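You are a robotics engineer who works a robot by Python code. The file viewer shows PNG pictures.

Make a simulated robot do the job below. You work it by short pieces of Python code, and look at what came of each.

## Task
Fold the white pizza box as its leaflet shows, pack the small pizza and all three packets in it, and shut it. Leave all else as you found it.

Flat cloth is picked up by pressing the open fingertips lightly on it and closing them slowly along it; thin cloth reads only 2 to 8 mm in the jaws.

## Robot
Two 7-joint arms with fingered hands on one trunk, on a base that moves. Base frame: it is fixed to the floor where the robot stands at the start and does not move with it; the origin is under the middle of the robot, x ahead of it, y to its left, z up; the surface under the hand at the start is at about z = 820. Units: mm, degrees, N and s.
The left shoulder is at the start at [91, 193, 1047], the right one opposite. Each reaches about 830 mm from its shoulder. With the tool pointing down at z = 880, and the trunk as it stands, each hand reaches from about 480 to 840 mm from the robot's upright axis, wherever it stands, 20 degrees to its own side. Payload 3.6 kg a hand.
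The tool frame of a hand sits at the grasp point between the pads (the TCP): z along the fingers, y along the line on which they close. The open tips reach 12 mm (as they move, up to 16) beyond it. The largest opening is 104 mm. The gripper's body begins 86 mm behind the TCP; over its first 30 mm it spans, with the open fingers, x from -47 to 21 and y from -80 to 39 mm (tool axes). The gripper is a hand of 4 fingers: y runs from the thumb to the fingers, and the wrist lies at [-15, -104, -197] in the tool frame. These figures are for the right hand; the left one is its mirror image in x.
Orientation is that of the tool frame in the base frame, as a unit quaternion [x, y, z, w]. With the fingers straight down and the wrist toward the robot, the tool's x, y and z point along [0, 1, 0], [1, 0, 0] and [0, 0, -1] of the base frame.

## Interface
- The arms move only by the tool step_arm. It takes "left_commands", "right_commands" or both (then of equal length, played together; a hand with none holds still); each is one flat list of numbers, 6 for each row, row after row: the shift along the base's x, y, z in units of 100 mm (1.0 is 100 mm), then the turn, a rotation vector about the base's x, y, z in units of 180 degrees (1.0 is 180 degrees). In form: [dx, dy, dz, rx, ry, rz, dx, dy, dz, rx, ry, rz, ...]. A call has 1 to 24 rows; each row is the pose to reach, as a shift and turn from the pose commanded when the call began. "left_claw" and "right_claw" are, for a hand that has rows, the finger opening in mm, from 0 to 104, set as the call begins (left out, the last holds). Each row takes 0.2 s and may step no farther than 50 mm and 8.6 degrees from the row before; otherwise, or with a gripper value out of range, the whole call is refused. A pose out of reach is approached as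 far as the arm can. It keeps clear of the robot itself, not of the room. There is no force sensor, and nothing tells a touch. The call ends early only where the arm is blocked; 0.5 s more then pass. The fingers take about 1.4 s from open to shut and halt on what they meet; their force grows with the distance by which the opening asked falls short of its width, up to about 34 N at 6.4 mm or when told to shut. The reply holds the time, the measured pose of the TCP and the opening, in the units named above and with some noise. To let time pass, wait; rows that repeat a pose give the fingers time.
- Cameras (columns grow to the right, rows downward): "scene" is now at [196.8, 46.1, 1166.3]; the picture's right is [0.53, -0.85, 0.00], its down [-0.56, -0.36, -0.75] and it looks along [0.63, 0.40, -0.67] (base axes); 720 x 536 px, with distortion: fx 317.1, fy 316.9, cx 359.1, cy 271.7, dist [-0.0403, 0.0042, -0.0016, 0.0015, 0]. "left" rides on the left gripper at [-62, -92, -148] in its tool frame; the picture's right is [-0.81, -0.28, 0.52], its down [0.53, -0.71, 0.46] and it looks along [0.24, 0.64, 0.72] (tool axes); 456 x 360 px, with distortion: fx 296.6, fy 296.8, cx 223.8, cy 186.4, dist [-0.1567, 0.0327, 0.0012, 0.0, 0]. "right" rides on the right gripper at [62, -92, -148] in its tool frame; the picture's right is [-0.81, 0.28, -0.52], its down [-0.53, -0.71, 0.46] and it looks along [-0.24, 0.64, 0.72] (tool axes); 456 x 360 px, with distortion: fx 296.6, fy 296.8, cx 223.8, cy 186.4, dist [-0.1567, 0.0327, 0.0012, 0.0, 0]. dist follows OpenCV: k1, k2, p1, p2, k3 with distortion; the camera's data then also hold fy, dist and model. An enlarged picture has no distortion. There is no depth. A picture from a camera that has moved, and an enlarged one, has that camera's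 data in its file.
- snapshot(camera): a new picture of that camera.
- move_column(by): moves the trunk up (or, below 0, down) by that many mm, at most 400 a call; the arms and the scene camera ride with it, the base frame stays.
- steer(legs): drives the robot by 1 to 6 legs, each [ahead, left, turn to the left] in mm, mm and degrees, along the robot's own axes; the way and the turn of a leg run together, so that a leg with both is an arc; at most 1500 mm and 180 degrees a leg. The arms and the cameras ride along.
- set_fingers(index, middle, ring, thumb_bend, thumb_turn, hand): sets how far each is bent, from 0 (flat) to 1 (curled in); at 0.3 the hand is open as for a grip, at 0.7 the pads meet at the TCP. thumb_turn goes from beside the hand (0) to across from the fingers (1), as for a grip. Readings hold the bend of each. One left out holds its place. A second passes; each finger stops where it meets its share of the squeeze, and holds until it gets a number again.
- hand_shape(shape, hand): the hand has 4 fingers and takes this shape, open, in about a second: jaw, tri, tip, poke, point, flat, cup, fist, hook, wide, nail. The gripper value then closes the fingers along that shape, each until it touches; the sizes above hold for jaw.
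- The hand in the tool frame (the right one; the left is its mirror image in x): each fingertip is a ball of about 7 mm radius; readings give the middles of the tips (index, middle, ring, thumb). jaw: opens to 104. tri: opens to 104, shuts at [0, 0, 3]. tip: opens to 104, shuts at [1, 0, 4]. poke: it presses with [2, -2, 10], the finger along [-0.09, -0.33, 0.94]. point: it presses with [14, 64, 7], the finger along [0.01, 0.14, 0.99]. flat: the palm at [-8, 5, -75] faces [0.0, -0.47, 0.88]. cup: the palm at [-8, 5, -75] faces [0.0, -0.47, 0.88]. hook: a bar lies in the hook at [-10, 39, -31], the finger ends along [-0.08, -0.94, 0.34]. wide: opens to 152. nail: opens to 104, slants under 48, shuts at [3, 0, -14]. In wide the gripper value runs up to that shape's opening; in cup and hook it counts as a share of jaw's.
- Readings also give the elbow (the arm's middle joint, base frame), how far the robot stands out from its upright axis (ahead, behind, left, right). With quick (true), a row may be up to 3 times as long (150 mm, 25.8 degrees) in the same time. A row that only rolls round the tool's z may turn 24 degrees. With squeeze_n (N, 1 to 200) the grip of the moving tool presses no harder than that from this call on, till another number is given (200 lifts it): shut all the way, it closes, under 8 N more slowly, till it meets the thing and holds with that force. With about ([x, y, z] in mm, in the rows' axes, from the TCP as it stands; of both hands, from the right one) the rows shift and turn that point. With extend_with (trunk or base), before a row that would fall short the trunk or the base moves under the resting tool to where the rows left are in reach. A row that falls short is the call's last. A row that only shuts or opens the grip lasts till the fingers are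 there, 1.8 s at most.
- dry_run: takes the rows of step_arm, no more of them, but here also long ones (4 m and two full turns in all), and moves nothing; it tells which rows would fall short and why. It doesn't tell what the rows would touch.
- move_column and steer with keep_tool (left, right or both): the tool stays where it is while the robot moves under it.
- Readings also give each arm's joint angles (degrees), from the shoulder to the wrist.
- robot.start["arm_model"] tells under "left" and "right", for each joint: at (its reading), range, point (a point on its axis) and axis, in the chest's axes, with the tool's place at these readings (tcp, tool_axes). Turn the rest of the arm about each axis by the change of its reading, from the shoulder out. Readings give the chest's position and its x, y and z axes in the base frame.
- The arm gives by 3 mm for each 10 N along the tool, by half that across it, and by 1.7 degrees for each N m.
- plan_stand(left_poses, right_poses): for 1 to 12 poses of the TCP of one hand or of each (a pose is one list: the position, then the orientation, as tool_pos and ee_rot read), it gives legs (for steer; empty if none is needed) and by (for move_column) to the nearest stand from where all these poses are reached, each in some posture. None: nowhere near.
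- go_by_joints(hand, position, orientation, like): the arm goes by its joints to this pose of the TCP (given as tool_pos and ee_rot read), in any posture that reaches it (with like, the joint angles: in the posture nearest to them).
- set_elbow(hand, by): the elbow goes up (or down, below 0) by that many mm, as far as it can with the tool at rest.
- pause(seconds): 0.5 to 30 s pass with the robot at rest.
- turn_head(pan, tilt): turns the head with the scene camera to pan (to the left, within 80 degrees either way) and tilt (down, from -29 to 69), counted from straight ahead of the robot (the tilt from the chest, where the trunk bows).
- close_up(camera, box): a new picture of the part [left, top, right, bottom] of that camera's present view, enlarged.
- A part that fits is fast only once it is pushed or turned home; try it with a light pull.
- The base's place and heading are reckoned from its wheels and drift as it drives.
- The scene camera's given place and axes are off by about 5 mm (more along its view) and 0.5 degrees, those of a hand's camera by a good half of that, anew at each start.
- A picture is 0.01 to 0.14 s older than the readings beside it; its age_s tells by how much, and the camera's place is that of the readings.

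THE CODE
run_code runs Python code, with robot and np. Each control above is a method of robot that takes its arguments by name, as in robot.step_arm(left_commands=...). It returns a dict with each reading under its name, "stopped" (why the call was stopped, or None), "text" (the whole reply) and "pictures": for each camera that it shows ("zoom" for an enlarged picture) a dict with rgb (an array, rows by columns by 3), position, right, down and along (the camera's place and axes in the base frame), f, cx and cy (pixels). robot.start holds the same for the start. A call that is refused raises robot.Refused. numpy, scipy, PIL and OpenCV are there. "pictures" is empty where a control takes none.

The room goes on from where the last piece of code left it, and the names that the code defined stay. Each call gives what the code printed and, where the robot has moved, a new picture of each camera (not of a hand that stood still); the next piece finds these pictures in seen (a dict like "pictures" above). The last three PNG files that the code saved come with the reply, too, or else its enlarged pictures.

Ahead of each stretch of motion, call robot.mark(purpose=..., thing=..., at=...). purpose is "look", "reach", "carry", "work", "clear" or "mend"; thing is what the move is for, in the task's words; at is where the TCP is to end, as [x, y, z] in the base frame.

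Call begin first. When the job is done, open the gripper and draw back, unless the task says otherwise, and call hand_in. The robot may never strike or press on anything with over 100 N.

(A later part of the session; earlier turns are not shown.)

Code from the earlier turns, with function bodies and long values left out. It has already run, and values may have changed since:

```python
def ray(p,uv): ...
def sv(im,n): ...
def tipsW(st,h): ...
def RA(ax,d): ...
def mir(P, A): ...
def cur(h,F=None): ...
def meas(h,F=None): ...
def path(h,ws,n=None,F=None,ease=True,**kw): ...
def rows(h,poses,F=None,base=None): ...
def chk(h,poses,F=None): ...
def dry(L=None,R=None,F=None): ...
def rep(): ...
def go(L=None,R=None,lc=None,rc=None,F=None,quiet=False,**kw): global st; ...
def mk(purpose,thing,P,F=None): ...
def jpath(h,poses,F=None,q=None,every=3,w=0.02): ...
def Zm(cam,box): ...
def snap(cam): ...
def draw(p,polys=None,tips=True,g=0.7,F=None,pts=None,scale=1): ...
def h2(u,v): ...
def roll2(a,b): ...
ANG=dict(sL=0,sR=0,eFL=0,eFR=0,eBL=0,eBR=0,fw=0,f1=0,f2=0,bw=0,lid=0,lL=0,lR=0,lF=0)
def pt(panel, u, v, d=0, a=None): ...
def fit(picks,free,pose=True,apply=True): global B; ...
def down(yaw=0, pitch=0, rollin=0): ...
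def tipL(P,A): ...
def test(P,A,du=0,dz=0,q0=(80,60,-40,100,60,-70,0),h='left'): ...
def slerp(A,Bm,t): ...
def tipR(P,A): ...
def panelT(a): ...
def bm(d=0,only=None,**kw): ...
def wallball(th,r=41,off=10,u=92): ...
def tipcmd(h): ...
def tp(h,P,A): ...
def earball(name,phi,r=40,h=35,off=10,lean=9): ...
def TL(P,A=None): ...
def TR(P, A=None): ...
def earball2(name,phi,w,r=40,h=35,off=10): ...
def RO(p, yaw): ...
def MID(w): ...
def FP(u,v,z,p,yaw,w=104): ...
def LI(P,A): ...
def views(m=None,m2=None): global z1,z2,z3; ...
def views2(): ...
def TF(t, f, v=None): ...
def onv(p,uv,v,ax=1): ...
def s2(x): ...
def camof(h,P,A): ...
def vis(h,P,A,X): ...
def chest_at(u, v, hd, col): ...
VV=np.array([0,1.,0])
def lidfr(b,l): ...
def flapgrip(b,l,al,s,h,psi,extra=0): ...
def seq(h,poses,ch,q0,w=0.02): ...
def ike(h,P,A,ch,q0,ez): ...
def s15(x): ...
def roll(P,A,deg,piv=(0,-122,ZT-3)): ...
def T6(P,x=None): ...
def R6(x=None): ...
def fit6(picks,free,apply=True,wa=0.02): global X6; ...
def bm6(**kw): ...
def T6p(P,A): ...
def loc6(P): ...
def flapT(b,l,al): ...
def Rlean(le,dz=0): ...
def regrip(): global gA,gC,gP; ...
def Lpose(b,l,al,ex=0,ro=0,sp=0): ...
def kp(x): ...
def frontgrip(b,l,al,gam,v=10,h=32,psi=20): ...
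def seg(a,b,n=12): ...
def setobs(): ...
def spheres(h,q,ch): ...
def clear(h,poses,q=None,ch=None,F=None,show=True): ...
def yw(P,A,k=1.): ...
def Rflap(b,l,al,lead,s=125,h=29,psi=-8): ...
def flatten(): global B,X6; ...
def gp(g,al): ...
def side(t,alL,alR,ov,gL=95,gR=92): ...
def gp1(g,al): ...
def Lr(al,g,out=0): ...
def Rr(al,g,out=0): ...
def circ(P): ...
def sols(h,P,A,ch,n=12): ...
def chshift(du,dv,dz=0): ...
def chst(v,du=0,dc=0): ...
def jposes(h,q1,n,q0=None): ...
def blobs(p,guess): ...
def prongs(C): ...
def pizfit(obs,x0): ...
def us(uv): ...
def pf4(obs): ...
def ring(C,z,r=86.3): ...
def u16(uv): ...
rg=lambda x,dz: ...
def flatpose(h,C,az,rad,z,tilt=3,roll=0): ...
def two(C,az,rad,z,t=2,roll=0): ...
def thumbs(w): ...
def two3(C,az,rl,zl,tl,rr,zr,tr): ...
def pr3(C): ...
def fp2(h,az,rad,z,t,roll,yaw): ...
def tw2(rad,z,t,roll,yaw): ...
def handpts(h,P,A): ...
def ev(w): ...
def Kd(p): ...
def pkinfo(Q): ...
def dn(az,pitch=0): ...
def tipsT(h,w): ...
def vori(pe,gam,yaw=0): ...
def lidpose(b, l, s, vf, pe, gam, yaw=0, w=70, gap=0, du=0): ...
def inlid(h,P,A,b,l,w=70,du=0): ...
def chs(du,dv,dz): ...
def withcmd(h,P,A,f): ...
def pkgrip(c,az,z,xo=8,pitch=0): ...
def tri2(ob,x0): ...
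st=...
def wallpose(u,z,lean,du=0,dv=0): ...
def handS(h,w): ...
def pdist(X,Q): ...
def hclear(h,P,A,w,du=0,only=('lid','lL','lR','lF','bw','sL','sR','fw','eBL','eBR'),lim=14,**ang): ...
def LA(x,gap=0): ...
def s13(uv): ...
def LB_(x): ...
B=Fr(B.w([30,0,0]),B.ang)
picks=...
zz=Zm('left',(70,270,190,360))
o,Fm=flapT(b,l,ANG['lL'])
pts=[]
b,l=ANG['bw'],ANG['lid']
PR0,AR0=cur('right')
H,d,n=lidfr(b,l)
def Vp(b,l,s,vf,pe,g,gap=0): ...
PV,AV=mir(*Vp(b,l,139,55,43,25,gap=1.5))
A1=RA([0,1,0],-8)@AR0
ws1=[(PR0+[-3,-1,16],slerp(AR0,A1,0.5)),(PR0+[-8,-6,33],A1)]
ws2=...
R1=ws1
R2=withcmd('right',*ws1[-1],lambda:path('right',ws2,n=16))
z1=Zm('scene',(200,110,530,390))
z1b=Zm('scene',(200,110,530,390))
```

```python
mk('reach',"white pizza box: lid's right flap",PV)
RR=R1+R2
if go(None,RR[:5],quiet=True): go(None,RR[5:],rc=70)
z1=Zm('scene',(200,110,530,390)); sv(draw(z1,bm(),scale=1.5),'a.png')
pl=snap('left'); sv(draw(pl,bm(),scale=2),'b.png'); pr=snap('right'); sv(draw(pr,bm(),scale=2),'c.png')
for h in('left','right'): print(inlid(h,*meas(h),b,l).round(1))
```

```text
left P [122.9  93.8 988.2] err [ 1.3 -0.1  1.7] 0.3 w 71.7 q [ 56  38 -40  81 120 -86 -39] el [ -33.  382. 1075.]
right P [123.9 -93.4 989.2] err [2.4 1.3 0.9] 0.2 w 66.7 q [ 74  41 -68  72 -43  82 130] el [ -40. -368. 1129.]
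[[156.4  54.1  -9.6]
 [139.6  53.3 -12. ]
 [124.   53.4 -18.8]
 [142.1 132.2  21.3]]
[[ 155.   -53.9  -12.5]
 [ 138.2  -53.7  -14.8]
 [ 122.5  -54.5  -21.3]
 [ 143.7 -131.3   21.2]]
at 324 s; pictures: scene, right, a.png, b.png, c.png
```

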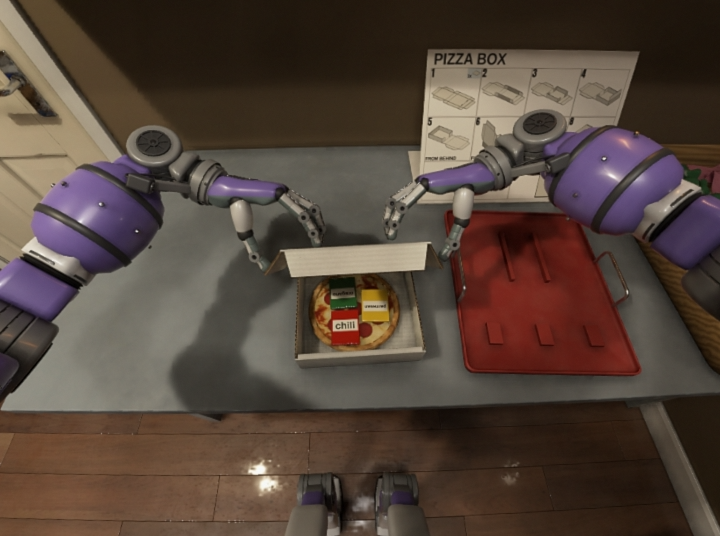

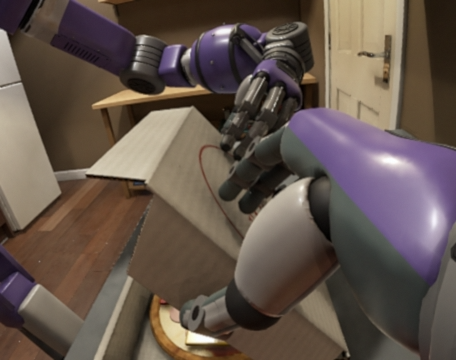

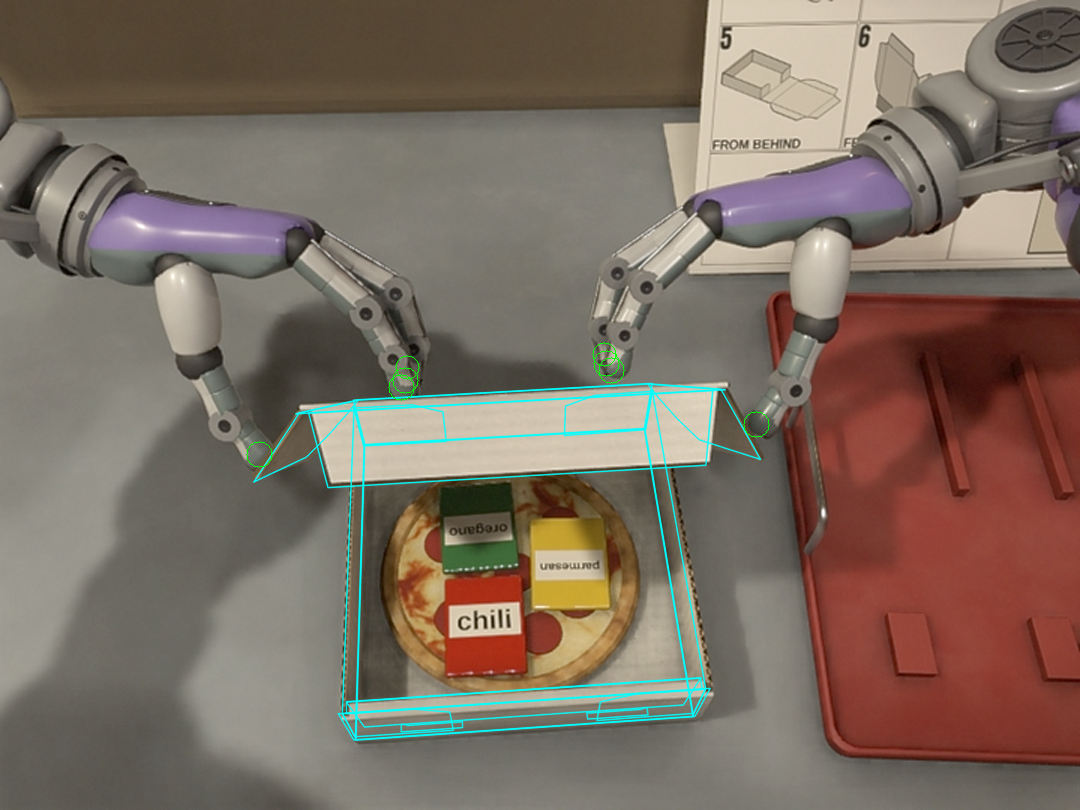

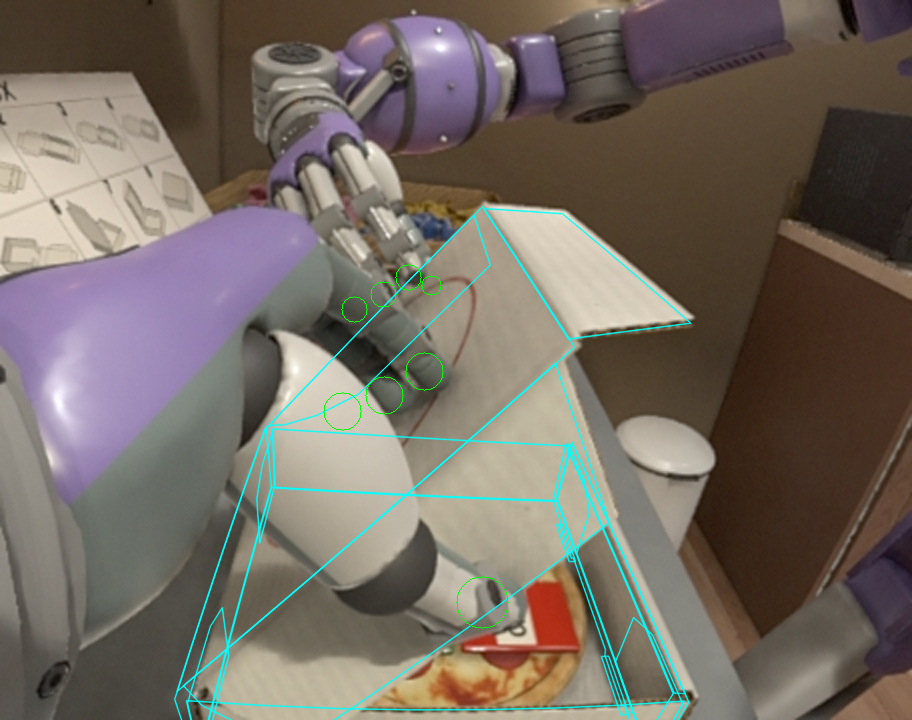

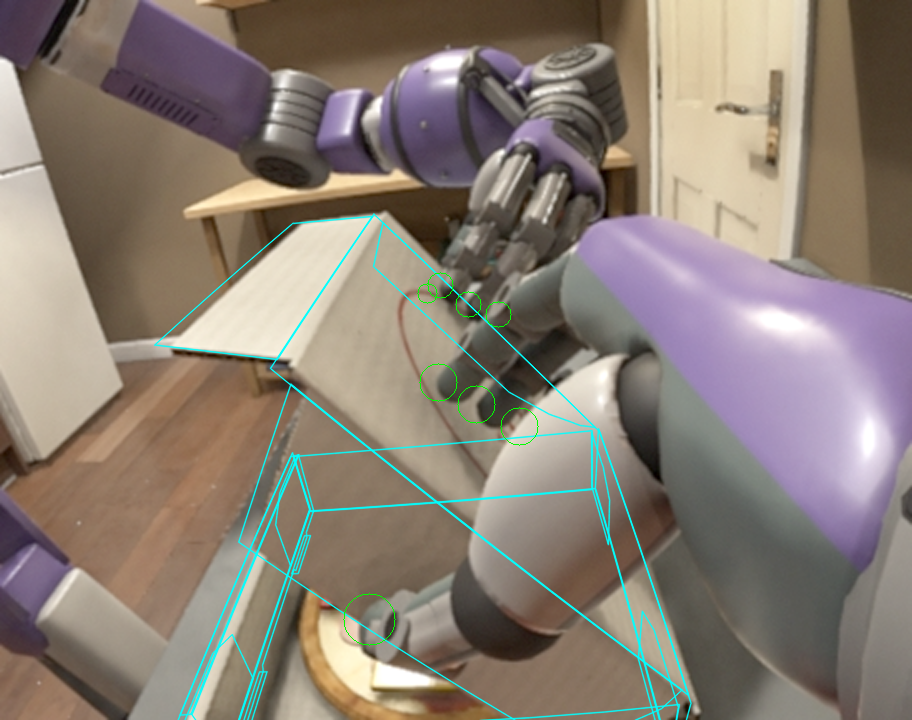

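```python
def Vt(phi,vt,g,b=87.5,st_=143,gap=0,dpe=-9.5,du=0):
    l=180-phi-b; P,A=lidpose(b,l,140,50,phi+dpe,g,0,70,gap); H,d,n=lidfr(b,l); T=inlid('left',P,A,b,l)[3]
    return P+d*(st_-T[0])+VV*(vt-T[1])+[du,0,0],A
EL=np.array([-1.3,0.1,-1.5]); ER=np.array([-2.4,-1.3,-0.9])
def both(*a,**k):
    P,A=Vt(*a,**k); Pr,Ar=mir(P,A); return (P+EL,A),(Pr+ER,Ar)
ks_=[(52.3,127,26),(54,121,27.5),(57,115,28.5),(59.5,110,29),(60,105,29),(60,101.5,29)]
ws=[both(*k,gap=0.8) for k in ks_]; L=[w[0] for w in ws]; R=[w[1] for w in ws]
print(L[0][0]-cur('left')[0],R[0][0]-cur('right')[0],chk('left',L),chk('right',R),inlid('left',*Vt(60,101.5,29),87.5,32.5).round(1))
dn_=[both(p_,101.5,29,b=89.5) for p_ in(52,44,36,28,22)]
clear('left',L+[w[0] for w in dn_]); clear('right',R+[w[1] for w in dn_])
r=robot.dry_run(left_commands=rows('left',L+[w[0] for w in dn_]),right_commands=rows('right',R+[w[1] for w in dn_])); print(r['text'][:150])
if 'short' not in r['text']:
    mk('work',"white pizza box: lid's side flaps, hold in",R[-1][0])
    go(L,R); print(st['left_fingertips'],st['right_fingertips'])
    ANG.update(lid=32.5,lL=93,lR=93)
    z1=Zm('scene',(225,150,505,390)); sv(draw(z1,bm(),scale=1.5),'a.png')
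    pl=snap('left'); sv(draw(pl,bm(),scale=2),'b.png'); pr=snap('right'); sv(draw(pr,bm(),scale=2),'c.png')
```

```text
[-1.  -4.4 -0.9] [-2.   4.  -2.1] [9.  3.3] [9.  3.2] [[155.6  26.7  -8.5]
 [138.7  26.4 -10.9]
 [123.1  27.5 -17.5]
 [143.  101.5  30.3]]
left {'table': (139, 10, 8), 'box': (91, 10, 8), 'handles': (320, 10, 8), 'pizza': (181, 10, 8)} [ 33.  45. -34. 106. 107. -61. -59.]
right {'table': (140, 10, 8), 'box': (92, 10, 8), 'handles': (88, 10, 8), 'pizza': (185, 10, 8)} [ 56.  52. -63.  99. -52.  55. 106.]
every row is in reach
left fingertips at the last pose, as now bent (base frame): [[424.0, 380.0, 938.0], [439.0, 388.0, 935.0], [453.0, 396.0, 936.0]
left P [135.8  67.8 997.1] err [1.1 2.6 0.7] 0.2 w 71.4 q [ 56  34 -39  77 122 -84 -32] el [ -28.  362. 1071.]
right P [136.5 -67.2 997.2] err [ 2.9 -0.8  0.2] 0.2 w 67.5 q [ 74  36 -68  67 -39  83 135] el [ -30. -346. 1124.]
[[-6.3, 42.6, 4.3], [11.5, 41.9, 4.0], [27.7, 43.1, -0.1], [0.3, -45.7, 3.3]] [[6.8, 39.9, 4.3], [-11.3, 38.8, 3.5], [-27.1, 37.0, 0.6], [0.3, -44.9, 2.4]]
at 327 s; pictures: scene, right, left, a.png, b.png, c.png
```

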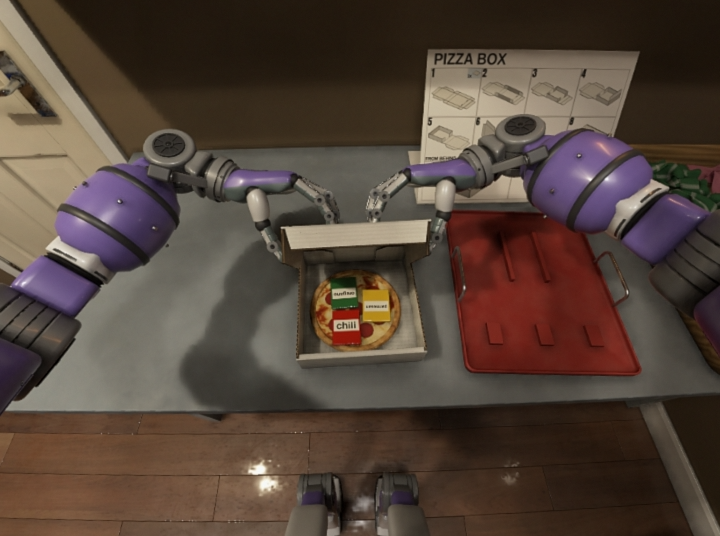

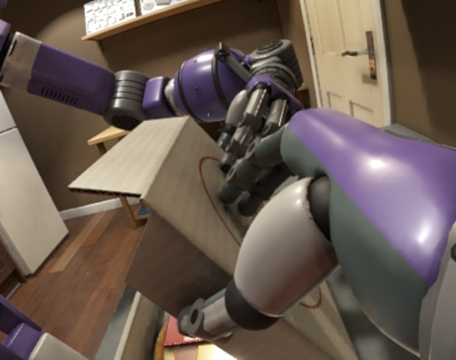

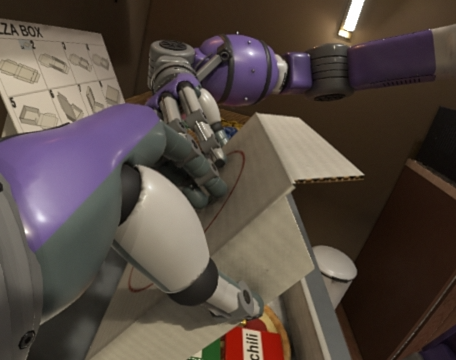

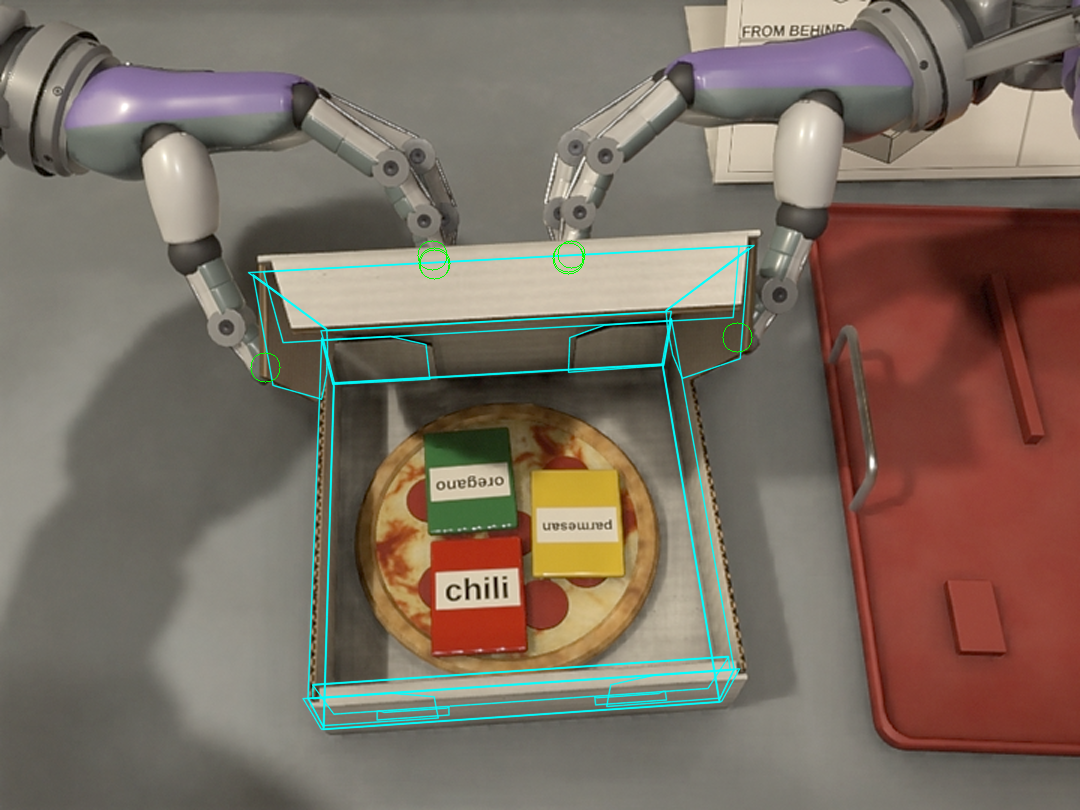

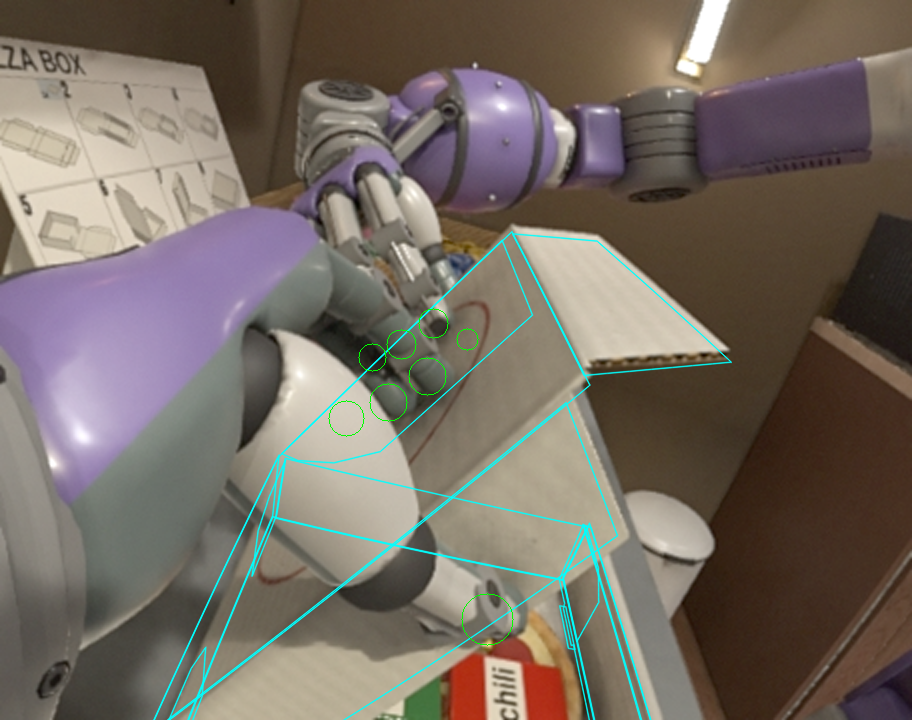

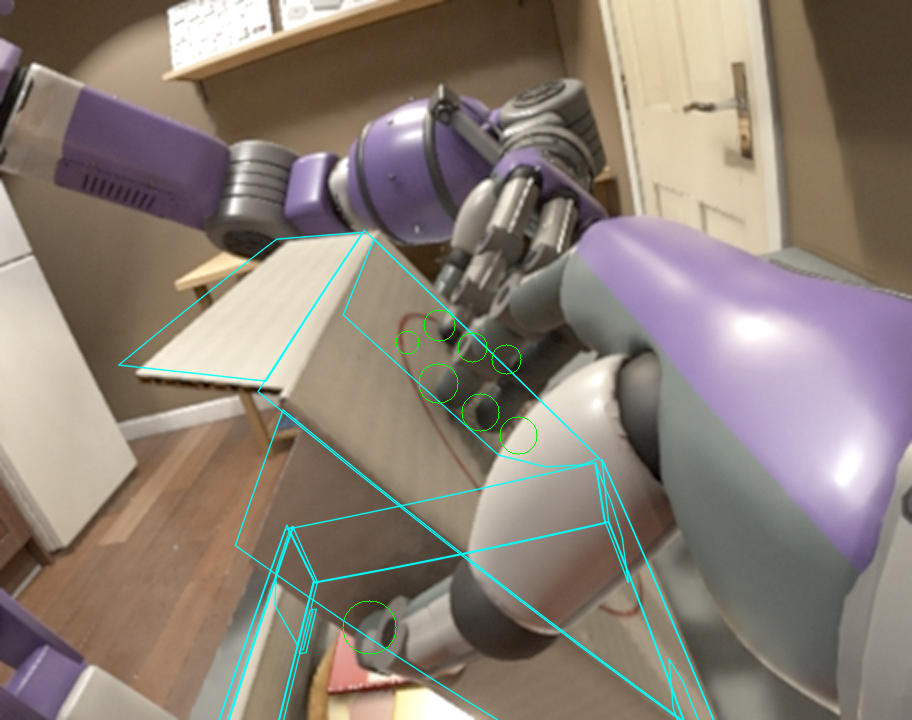

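```python
za=Zm('scene',(268,208,338,282)); zb=Zm('scene',(385,200,455,274))
sv(np.hstack([draw(za,None,g=0.55),draw(zb,None,g=0.55)]),'a.png')
zc=Zm('scene',(270,205,450,375)); sv(draw(zc,None,g=0.6,scale=1.6),'b.png'); print(za['rgb'].shape,zc['rgb'].shape)
```

```text
(540, 720, 3) (540, 720, 3)
at 327 s; pictures: a.png, b.png
```

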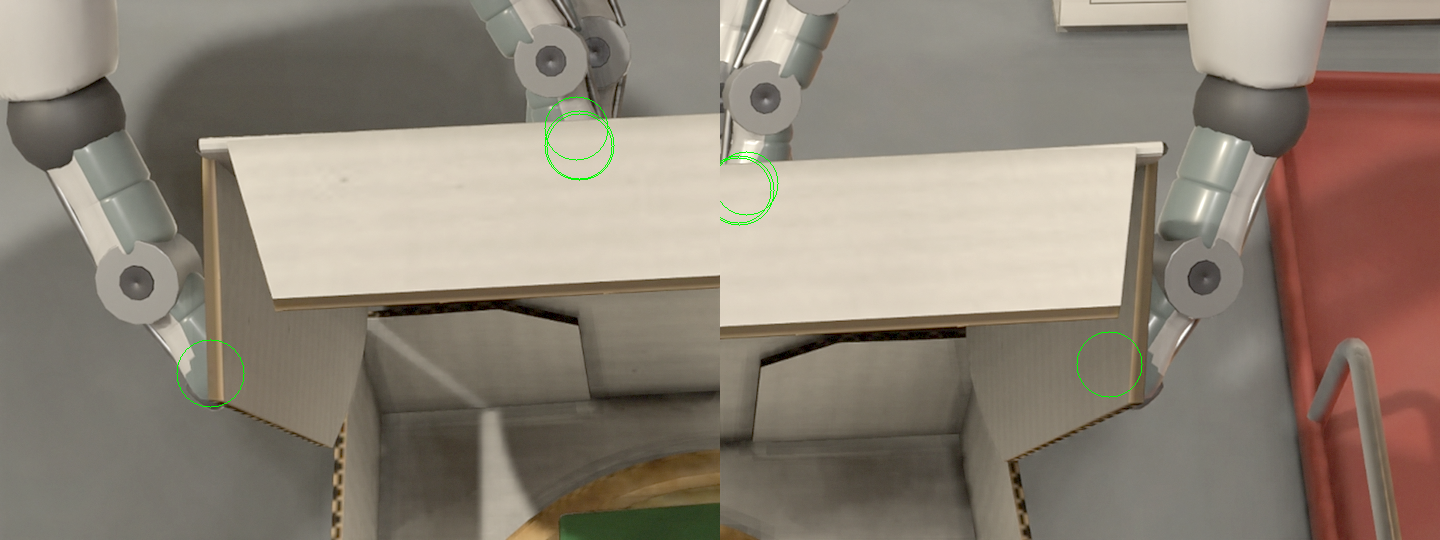

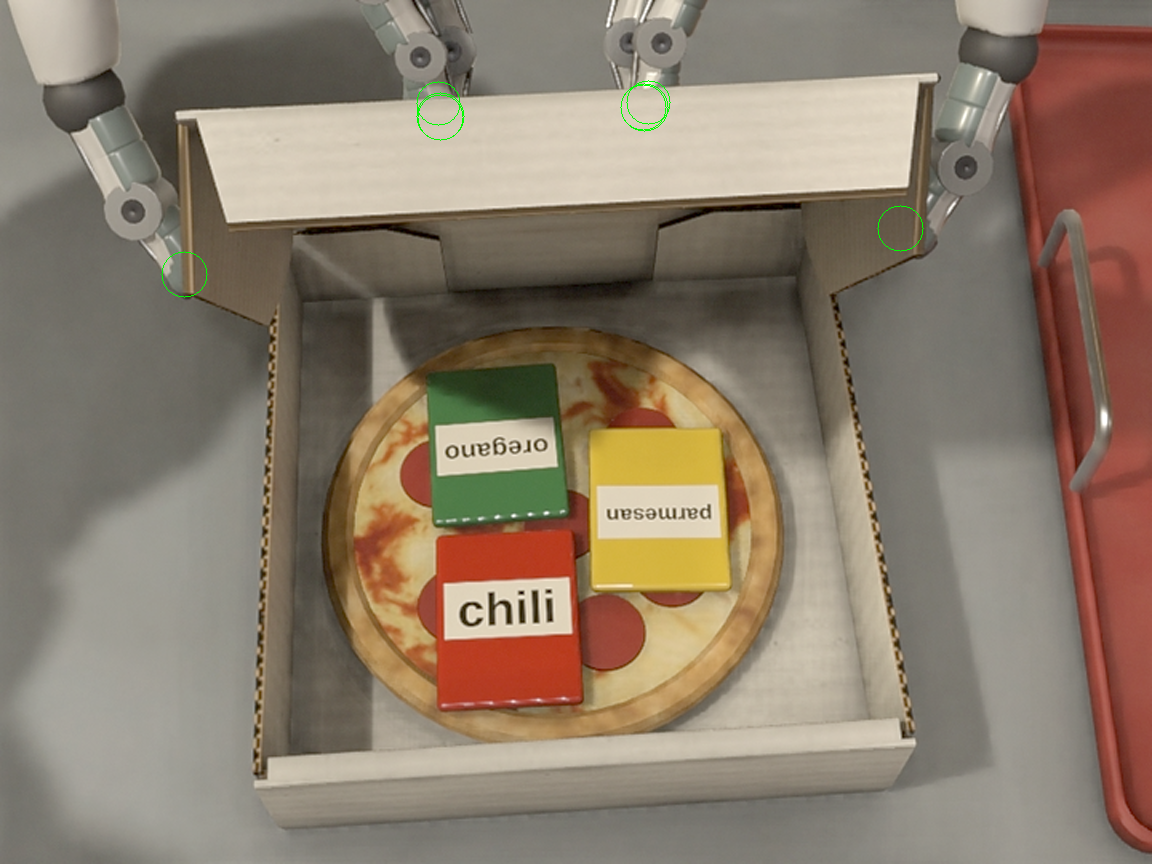

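```python
A_=lambda *a: np.array(a,float)
picks=[(za,A_(200,145),('lid',469,98.3,1.5)),(za,A_(274,305),('lF',512,81,1.5)),(za,A_(216,403),('lL',445.5,141,1.5)),(za,A_(333,446),('lL',318,141,1.5)),(za,A_(579,322),('eBL',270,142,1.5)),(za,A_(589,399),('eBL',270,105.3,0)),
(zb,A_(444,150),('lid',469,-98.3,1.5)),(zb,A_(399,312),('lF',512,-81,1.5)),(zb,A_(417,403),('lR',445.5,-141,1.5)),(zb,A_(290,461),('lR',318,-141,1.5)),(zb,A_(42,363),('eBR',270,-142,1.5)),(zb,A_(33,439),('eBR',270,-105.3,0)),
(zc,u16((261,773)),('sL',1,153.5,1.5)),(zc,u16((908,733)),('sR',1,-153.5,1.5)),(zc,u16((281,828)),('fw',0,103.5,3)),(zc,u16((894,788)),('fw',0,-103.5,3))]
fit(picks,['bw','lid','lL','lR','lF','eBL','eBR','sL','sR']); print(B.o,B.ang); setobs(); rep()
b,l=ANG['bw'],ANG['lid']
def tl(h,b,l):
    H,d,n=lidfr(b,l); X=np.array([B.l(t) for t in tipsW(st,h)])-H; return np.c_[X@d,X[:,1],X@n]
for h in('left','right'): print(tl(h,b,l).round(1))
sv(np.hstack([draw(za,bm(1.5),g=0.55),draw(zb,bm(1.5),g=0.55)]),'a.png')
```

```text
shift [-0.3 -4.1 -0.3] {'bw': np.float64(90.5), 'lid': np.float64(28.4), 'lL': np.float64(88.1), 'lR': np.float64(95.3), 'lF': np.float64(49.4), 'eBL': np.float64(90.7), 'eBR': np.float64(90.2), 'sL': np.float64(91.6), 'sR': np.float64(91.7)} res [0.7 0.2 0.8 0.8 0.8 0.7 1.4 1.3 0.6 0.6 1.3 1.  0.5 1.  0.3 1.8]
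[371.6 321.6   0. ] 24.675647134835234
left P [135.8  72.5 997.1] err [1.1 2.6 0.7] 0.2 w 71.4 q [ 56  34 -39  77 122 -84 -32] el [ -29.  366. 1071.]
right P [137.1 -62.4 997.2] err [ 2.9 -0.7  0.2] 0.2 w 67.5 q [ 74  36 -68  67 -39  83 135] el [ -28. -342. 1124.]
[[153.8  33.2  -7.9]
 [136.3  34.  -11.1]
 [121.1  35.  -18.1]
 [140.  110.9  32.2]]
[[ 153.7  -25.4   -7.5]
 [ 135.9  -26.7  -11. ]
 [ 120.7  -29.7  -15.5]
 [ 140.1 -100.6   29.7]]
at 327 s; pictures: a.png
```

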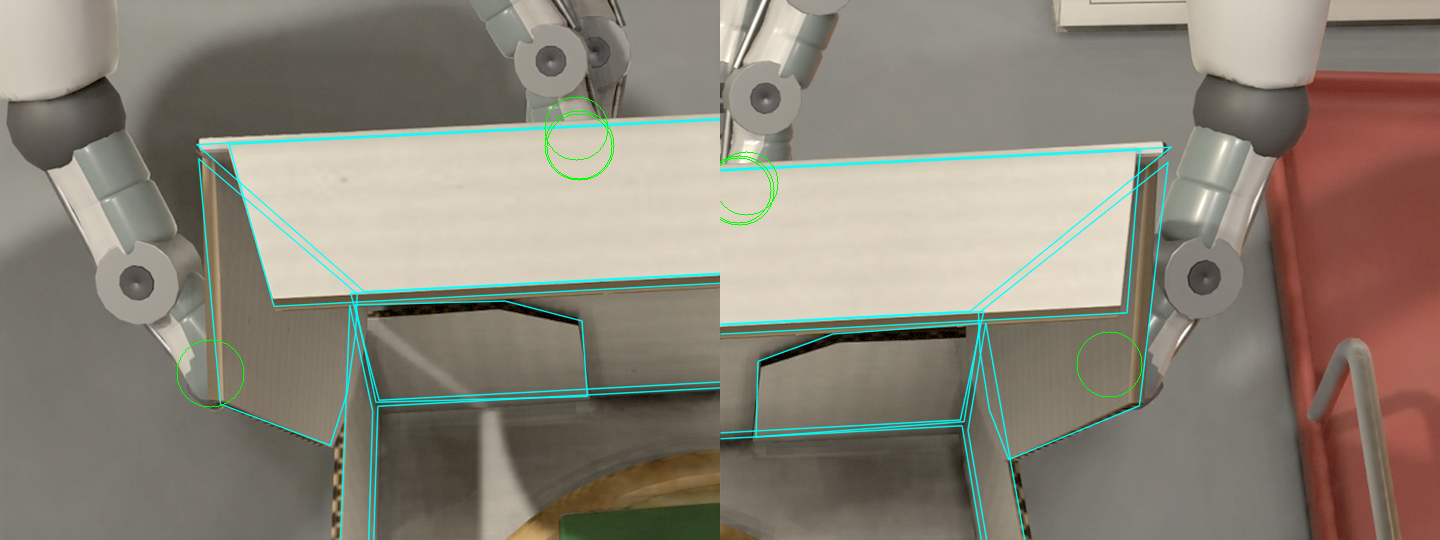

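```python
H,d,n=lidfr(90.3,28.6); PHI0=61.1
GL=cur('left'); GR=cur('right')
def rot(g,phi,dv):
    M=RA([0,1,0],-(PHI0-phi)); return H+M@(g[0]-H)+[0,dv,0],M@g[1]
ks_=[(61.1,2),(60,3.5),(56.5,3.5),(52,3.5),(47,3.5),(42,3.5)]
L=[rot(GL,p_,-q_) for p_,q_ in ks_]; R=[rot(GR,p_,q_) for p_,q_ in ks_]
print(chk('left',L),L[-1][0]); clear('left',L); clear('right',R)
mk('work','white pizza box: lid, shut',R[-1][0])
go(L,R); print(st['left_fingertips'],st['right_fingertips'])
ANG.update(lid=47.7,lL=93,lR=98)
za=Zm('scene',(268,245,338,319)); zb=Zm('scene',(380,237,450,311))
sv(np.hstack([draw(za,None,g=0.55),draw(zb,None,g=0.55)]),'a.png')
pl=snap('left'); pr=snap('right'); sv(np.hstack([draw(pl,None,scale=1.6),draw(pr,None,scale=1.6)]),'c.png')
```

```text
[12.6  5. ] [ 99.   66.4 964.1]
left {'table': (168, 5, 8), 'box': (120, 5, 8), 'handles': (332, 5, 8), 'pizza': (214, 5, 8)} [ 45.  40. -36.  95. 114. -72. -43.]
right {'table': (169, 5, 8), 'box': (118, 5, 8), 'handles': (118, 5, 8), 'pizza': (217, 5, 8)} [ 66.  46. -66.  87. -46.  68. 123.]
left P [100.9  68.4 964.5] err [1.9 2.  0.4] 0.4 w 68.4 q [ 46  41 -37  95 116 -72 -44] el [ -77.  401. 1056.]
right P [100.9 -57.7 965.6] err [2.5 0.5 1.1] 0.2 w 67.7 q [ 67  45 -66  87 -46  68 123] el [ -72. -379. 1115.]
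[[-5.7, 37.7, 4.3], [10.4, 39.4, 4.5], [27.5, 35.2, 0.2], [-0.9, -45.1, 2.8]] [[6.0, 39.2, 3.3], [-10.5, 39.7, 3.8], [-27.8, 33.8, 1.2], [0.9, -47.1, 2.7]]
at 329 s; pictures: scene, right, left, a.png, c.png
```

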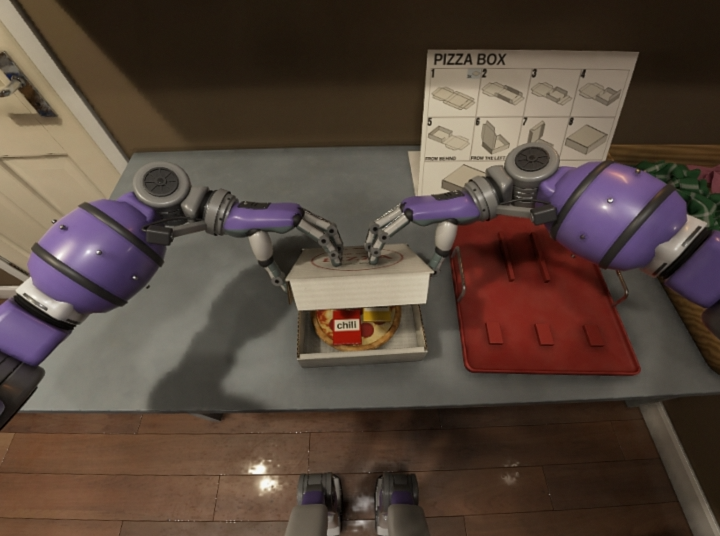

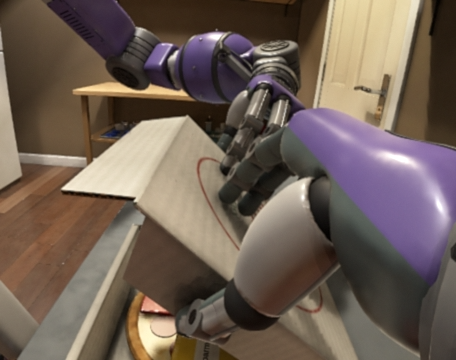

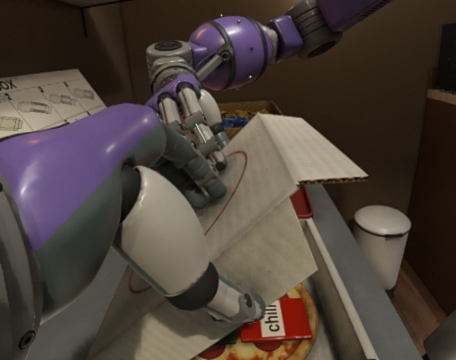

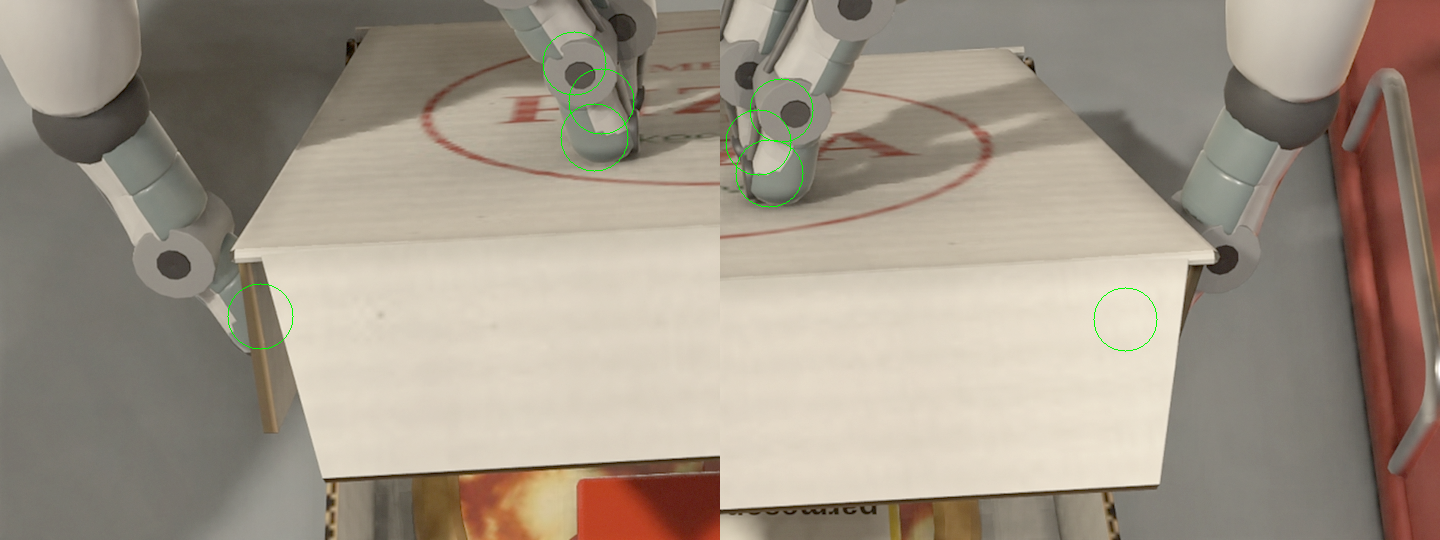

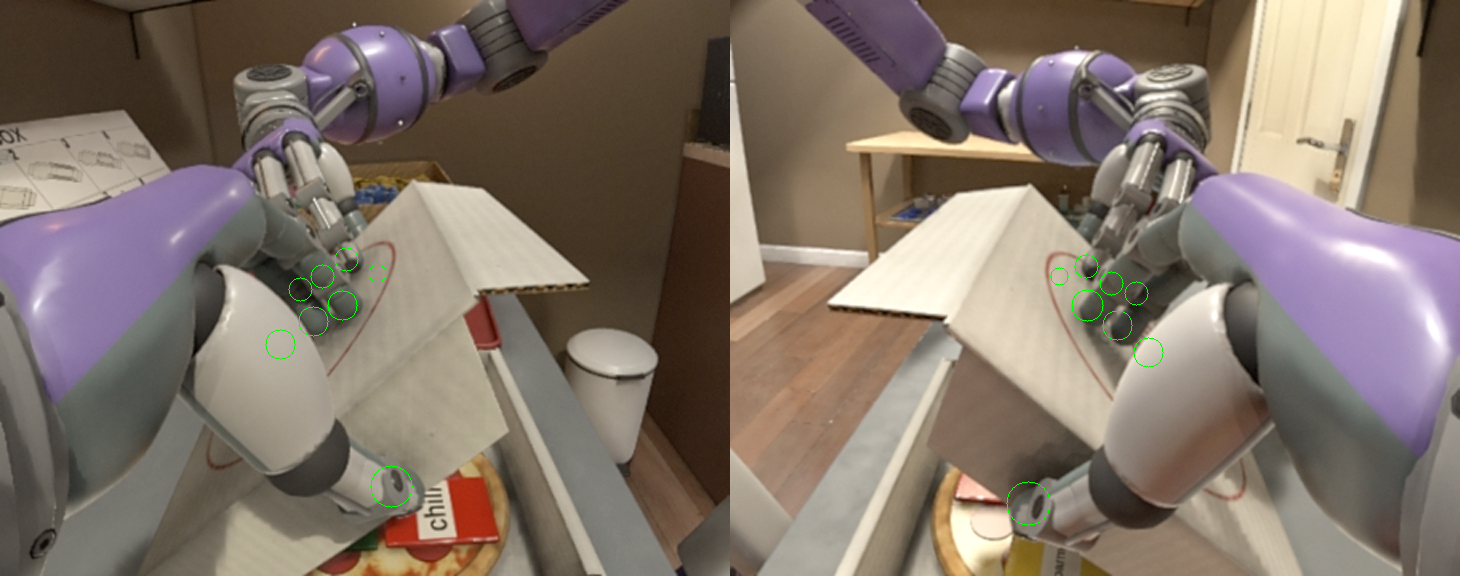

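```python
zc=Zm('scene',(270,235,450,370))
picks=[(za,A_(233,253),('lid',469,98.3,1.5)),(za,A_(324,481),('lF',512,81,1.5)),(za,A_(270,432),('lL',445.5,141,1.5)),(za,A_(351,42),('sL',210.5,153.5,1.5)),(za,A_(357,28),('lid',265,98.3,3)),
(zb,A_(497,254),('lid',469,-98.3,1.5)),(zb,A_(440,487),('lF',512,-81,1.5)),(zb,A_(303,47),('lid',265,-98.3,3)),(zb,A_(309,59),('sR',210.5,-153.5,1.5)),
(pl,u16((506,432)),('lL',445.5,141,3)),(pl,u16((477,297)),('lid',469,98.3,1.5)),(pr,u16((928-730-6,443-3)),('lR',445.5,-141,3)),(pr,u16((946-730-6,323-3)),('lid',469,-98.3,1.5))]
Bs=B; As=dict(ANG); fit(picks,['bw','lid','lL','lR','lF'],apply=False)
sv(draw(zc,bm(1.5),g=0.6,scale=1.6),'b.png')
zl=Zm('left',(70,260,210,360)); zr=Zm('right',(240,260,380,360)); sv(np.hstack([draw(zl,None,g=0.6,scale=1.6),draw(zr,None,g=0.6,scale=1.6)]),'c.png')
```

```text
shift [-2.5 -1.   0.1] {'bw': np.float64(88.0), 'lid': np.float64(50.2), 'lL': np.float64(88.1), 'lR': np.float64(104.4), 'lF': np.float64(46.4)} res [1.3 0.7 1.6 0.4 3.9 0.7 0.9 5.  1.2 1.9 2.7 2.3 2.1]
at 329 s; pictures: b.png, c.png
```

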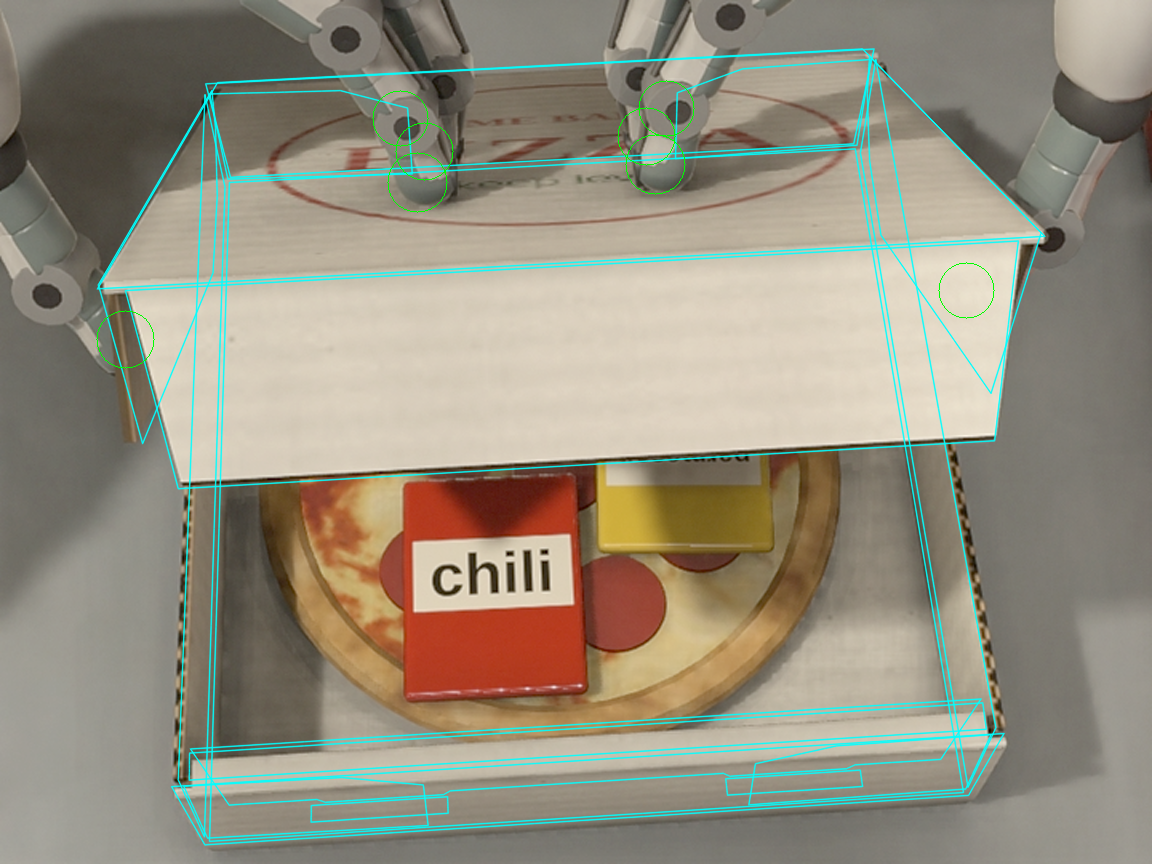

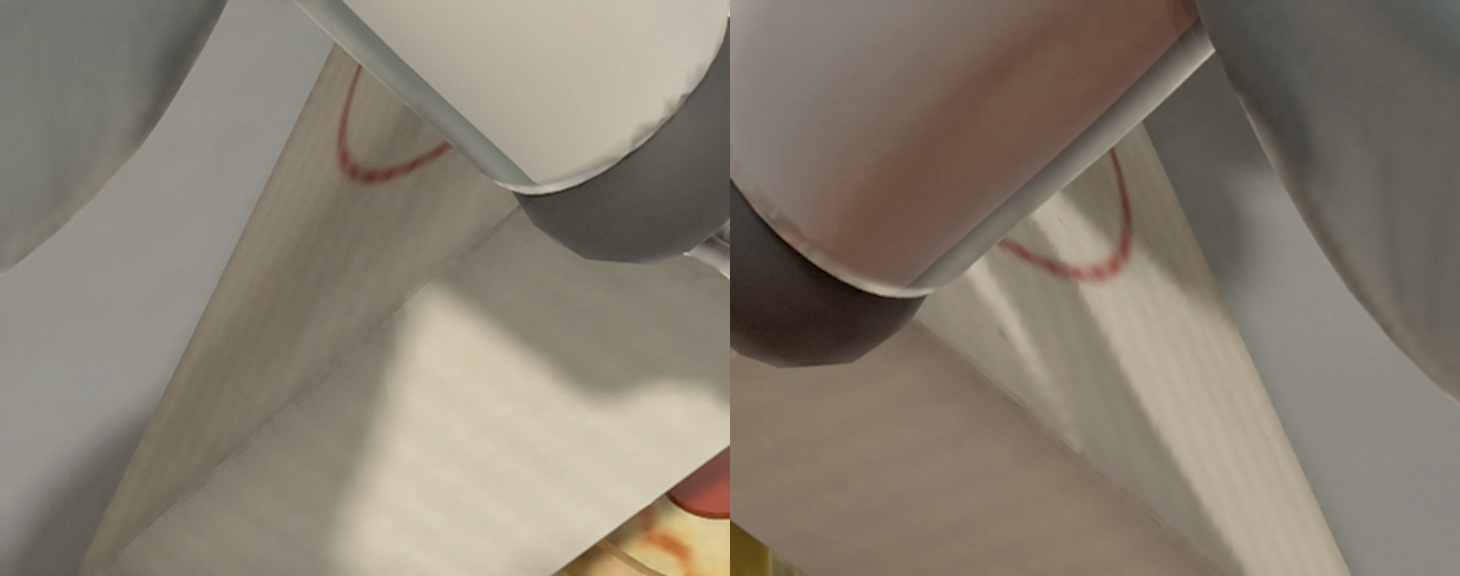

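```python
ks_=[(41,6,3.5),(37.5,6.5,3.5),(33.5,6.5,3.5),(29.5,6.5,3.5),(25.5,6.5,3.5),(22,6.5,3.5)]
L=[rot(GL,p_,-a_) for p_,a_,c_ in ks_]; R=[rot(GR,p_,c_) for p_,a_,c_ in ks_]
print(chk('left',L),L[-1][0]); clear('left',L); clear('right',R)
mk('work','white pizza box: lid, shut',R[-1][0])
go(L,R); print(st['left_fingertips'],st['right_fingertips'])
ANG.update(bw=89,lid=69,lL=92,lR=100,lF=47)
zc=Zm('scene',(265,235,455,377)); sv(draw(zc,None,g=0.6,scale=1.6),'b.png')
pl=snap('left'); pr=snap('right'); sv(np.hstack([draw(pl,None,scale=1.6),draw(pr,None,scale=1.6)]),'c.png')
zl=Zm('left',(170,220,350,360)); zr=Zm('right',(100,220,280,360)); sv(np.hstack([draw(zl,None,g=0.6,scale=1.6),draw(zr,None,g=0.6,scale=1.6)]),'a.png')
```

```text
[10.1  4. ] [ 75.1  63.4 919.8]
left {'table': (139, 5, 8), 'box': (90, 5, 8), 'handles': (315, 5, 8), 'pizza': (177, 5, 8)} [ 34.  44. -35. 106. 106. -60. -60.]
right {'table': (139, 5, 8), 'box': (89, 5, 8), 'handles': (89, 5, 8), 'pizza': (182, 5, 8)} [ 57.  52. -64.  99. -53.  54. 106.]
left P [ 76.   65.4 920.8] err [0.8 1.9 1. ] 0.5 w 70.7 q [ 34  44 -34 106 106 -60 -59] el [-121.  419. 1048.]
right P [ 75.8 -58.3 921.9] err [ 1.5 -0.1  1.9] 0.3 w 67.6 q [ 57  52 -64  99 -53  55 106] el [-115. -402. 1110.]
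[[-5.6, 42.5, 3.3], [11.4, 42.4, 4.2], [27.8, 42.0, -0.4], [1.3, -44.0, 2.6]] [[6.3, 39.9, 3.4], [-10.5, 39.7, 3.8], [-27.8, 33.8, 1.2], [0.9, -47.4, 1.4]]
at 330 s; pictures: scene, right, left, b.png, c.png, a.png
```

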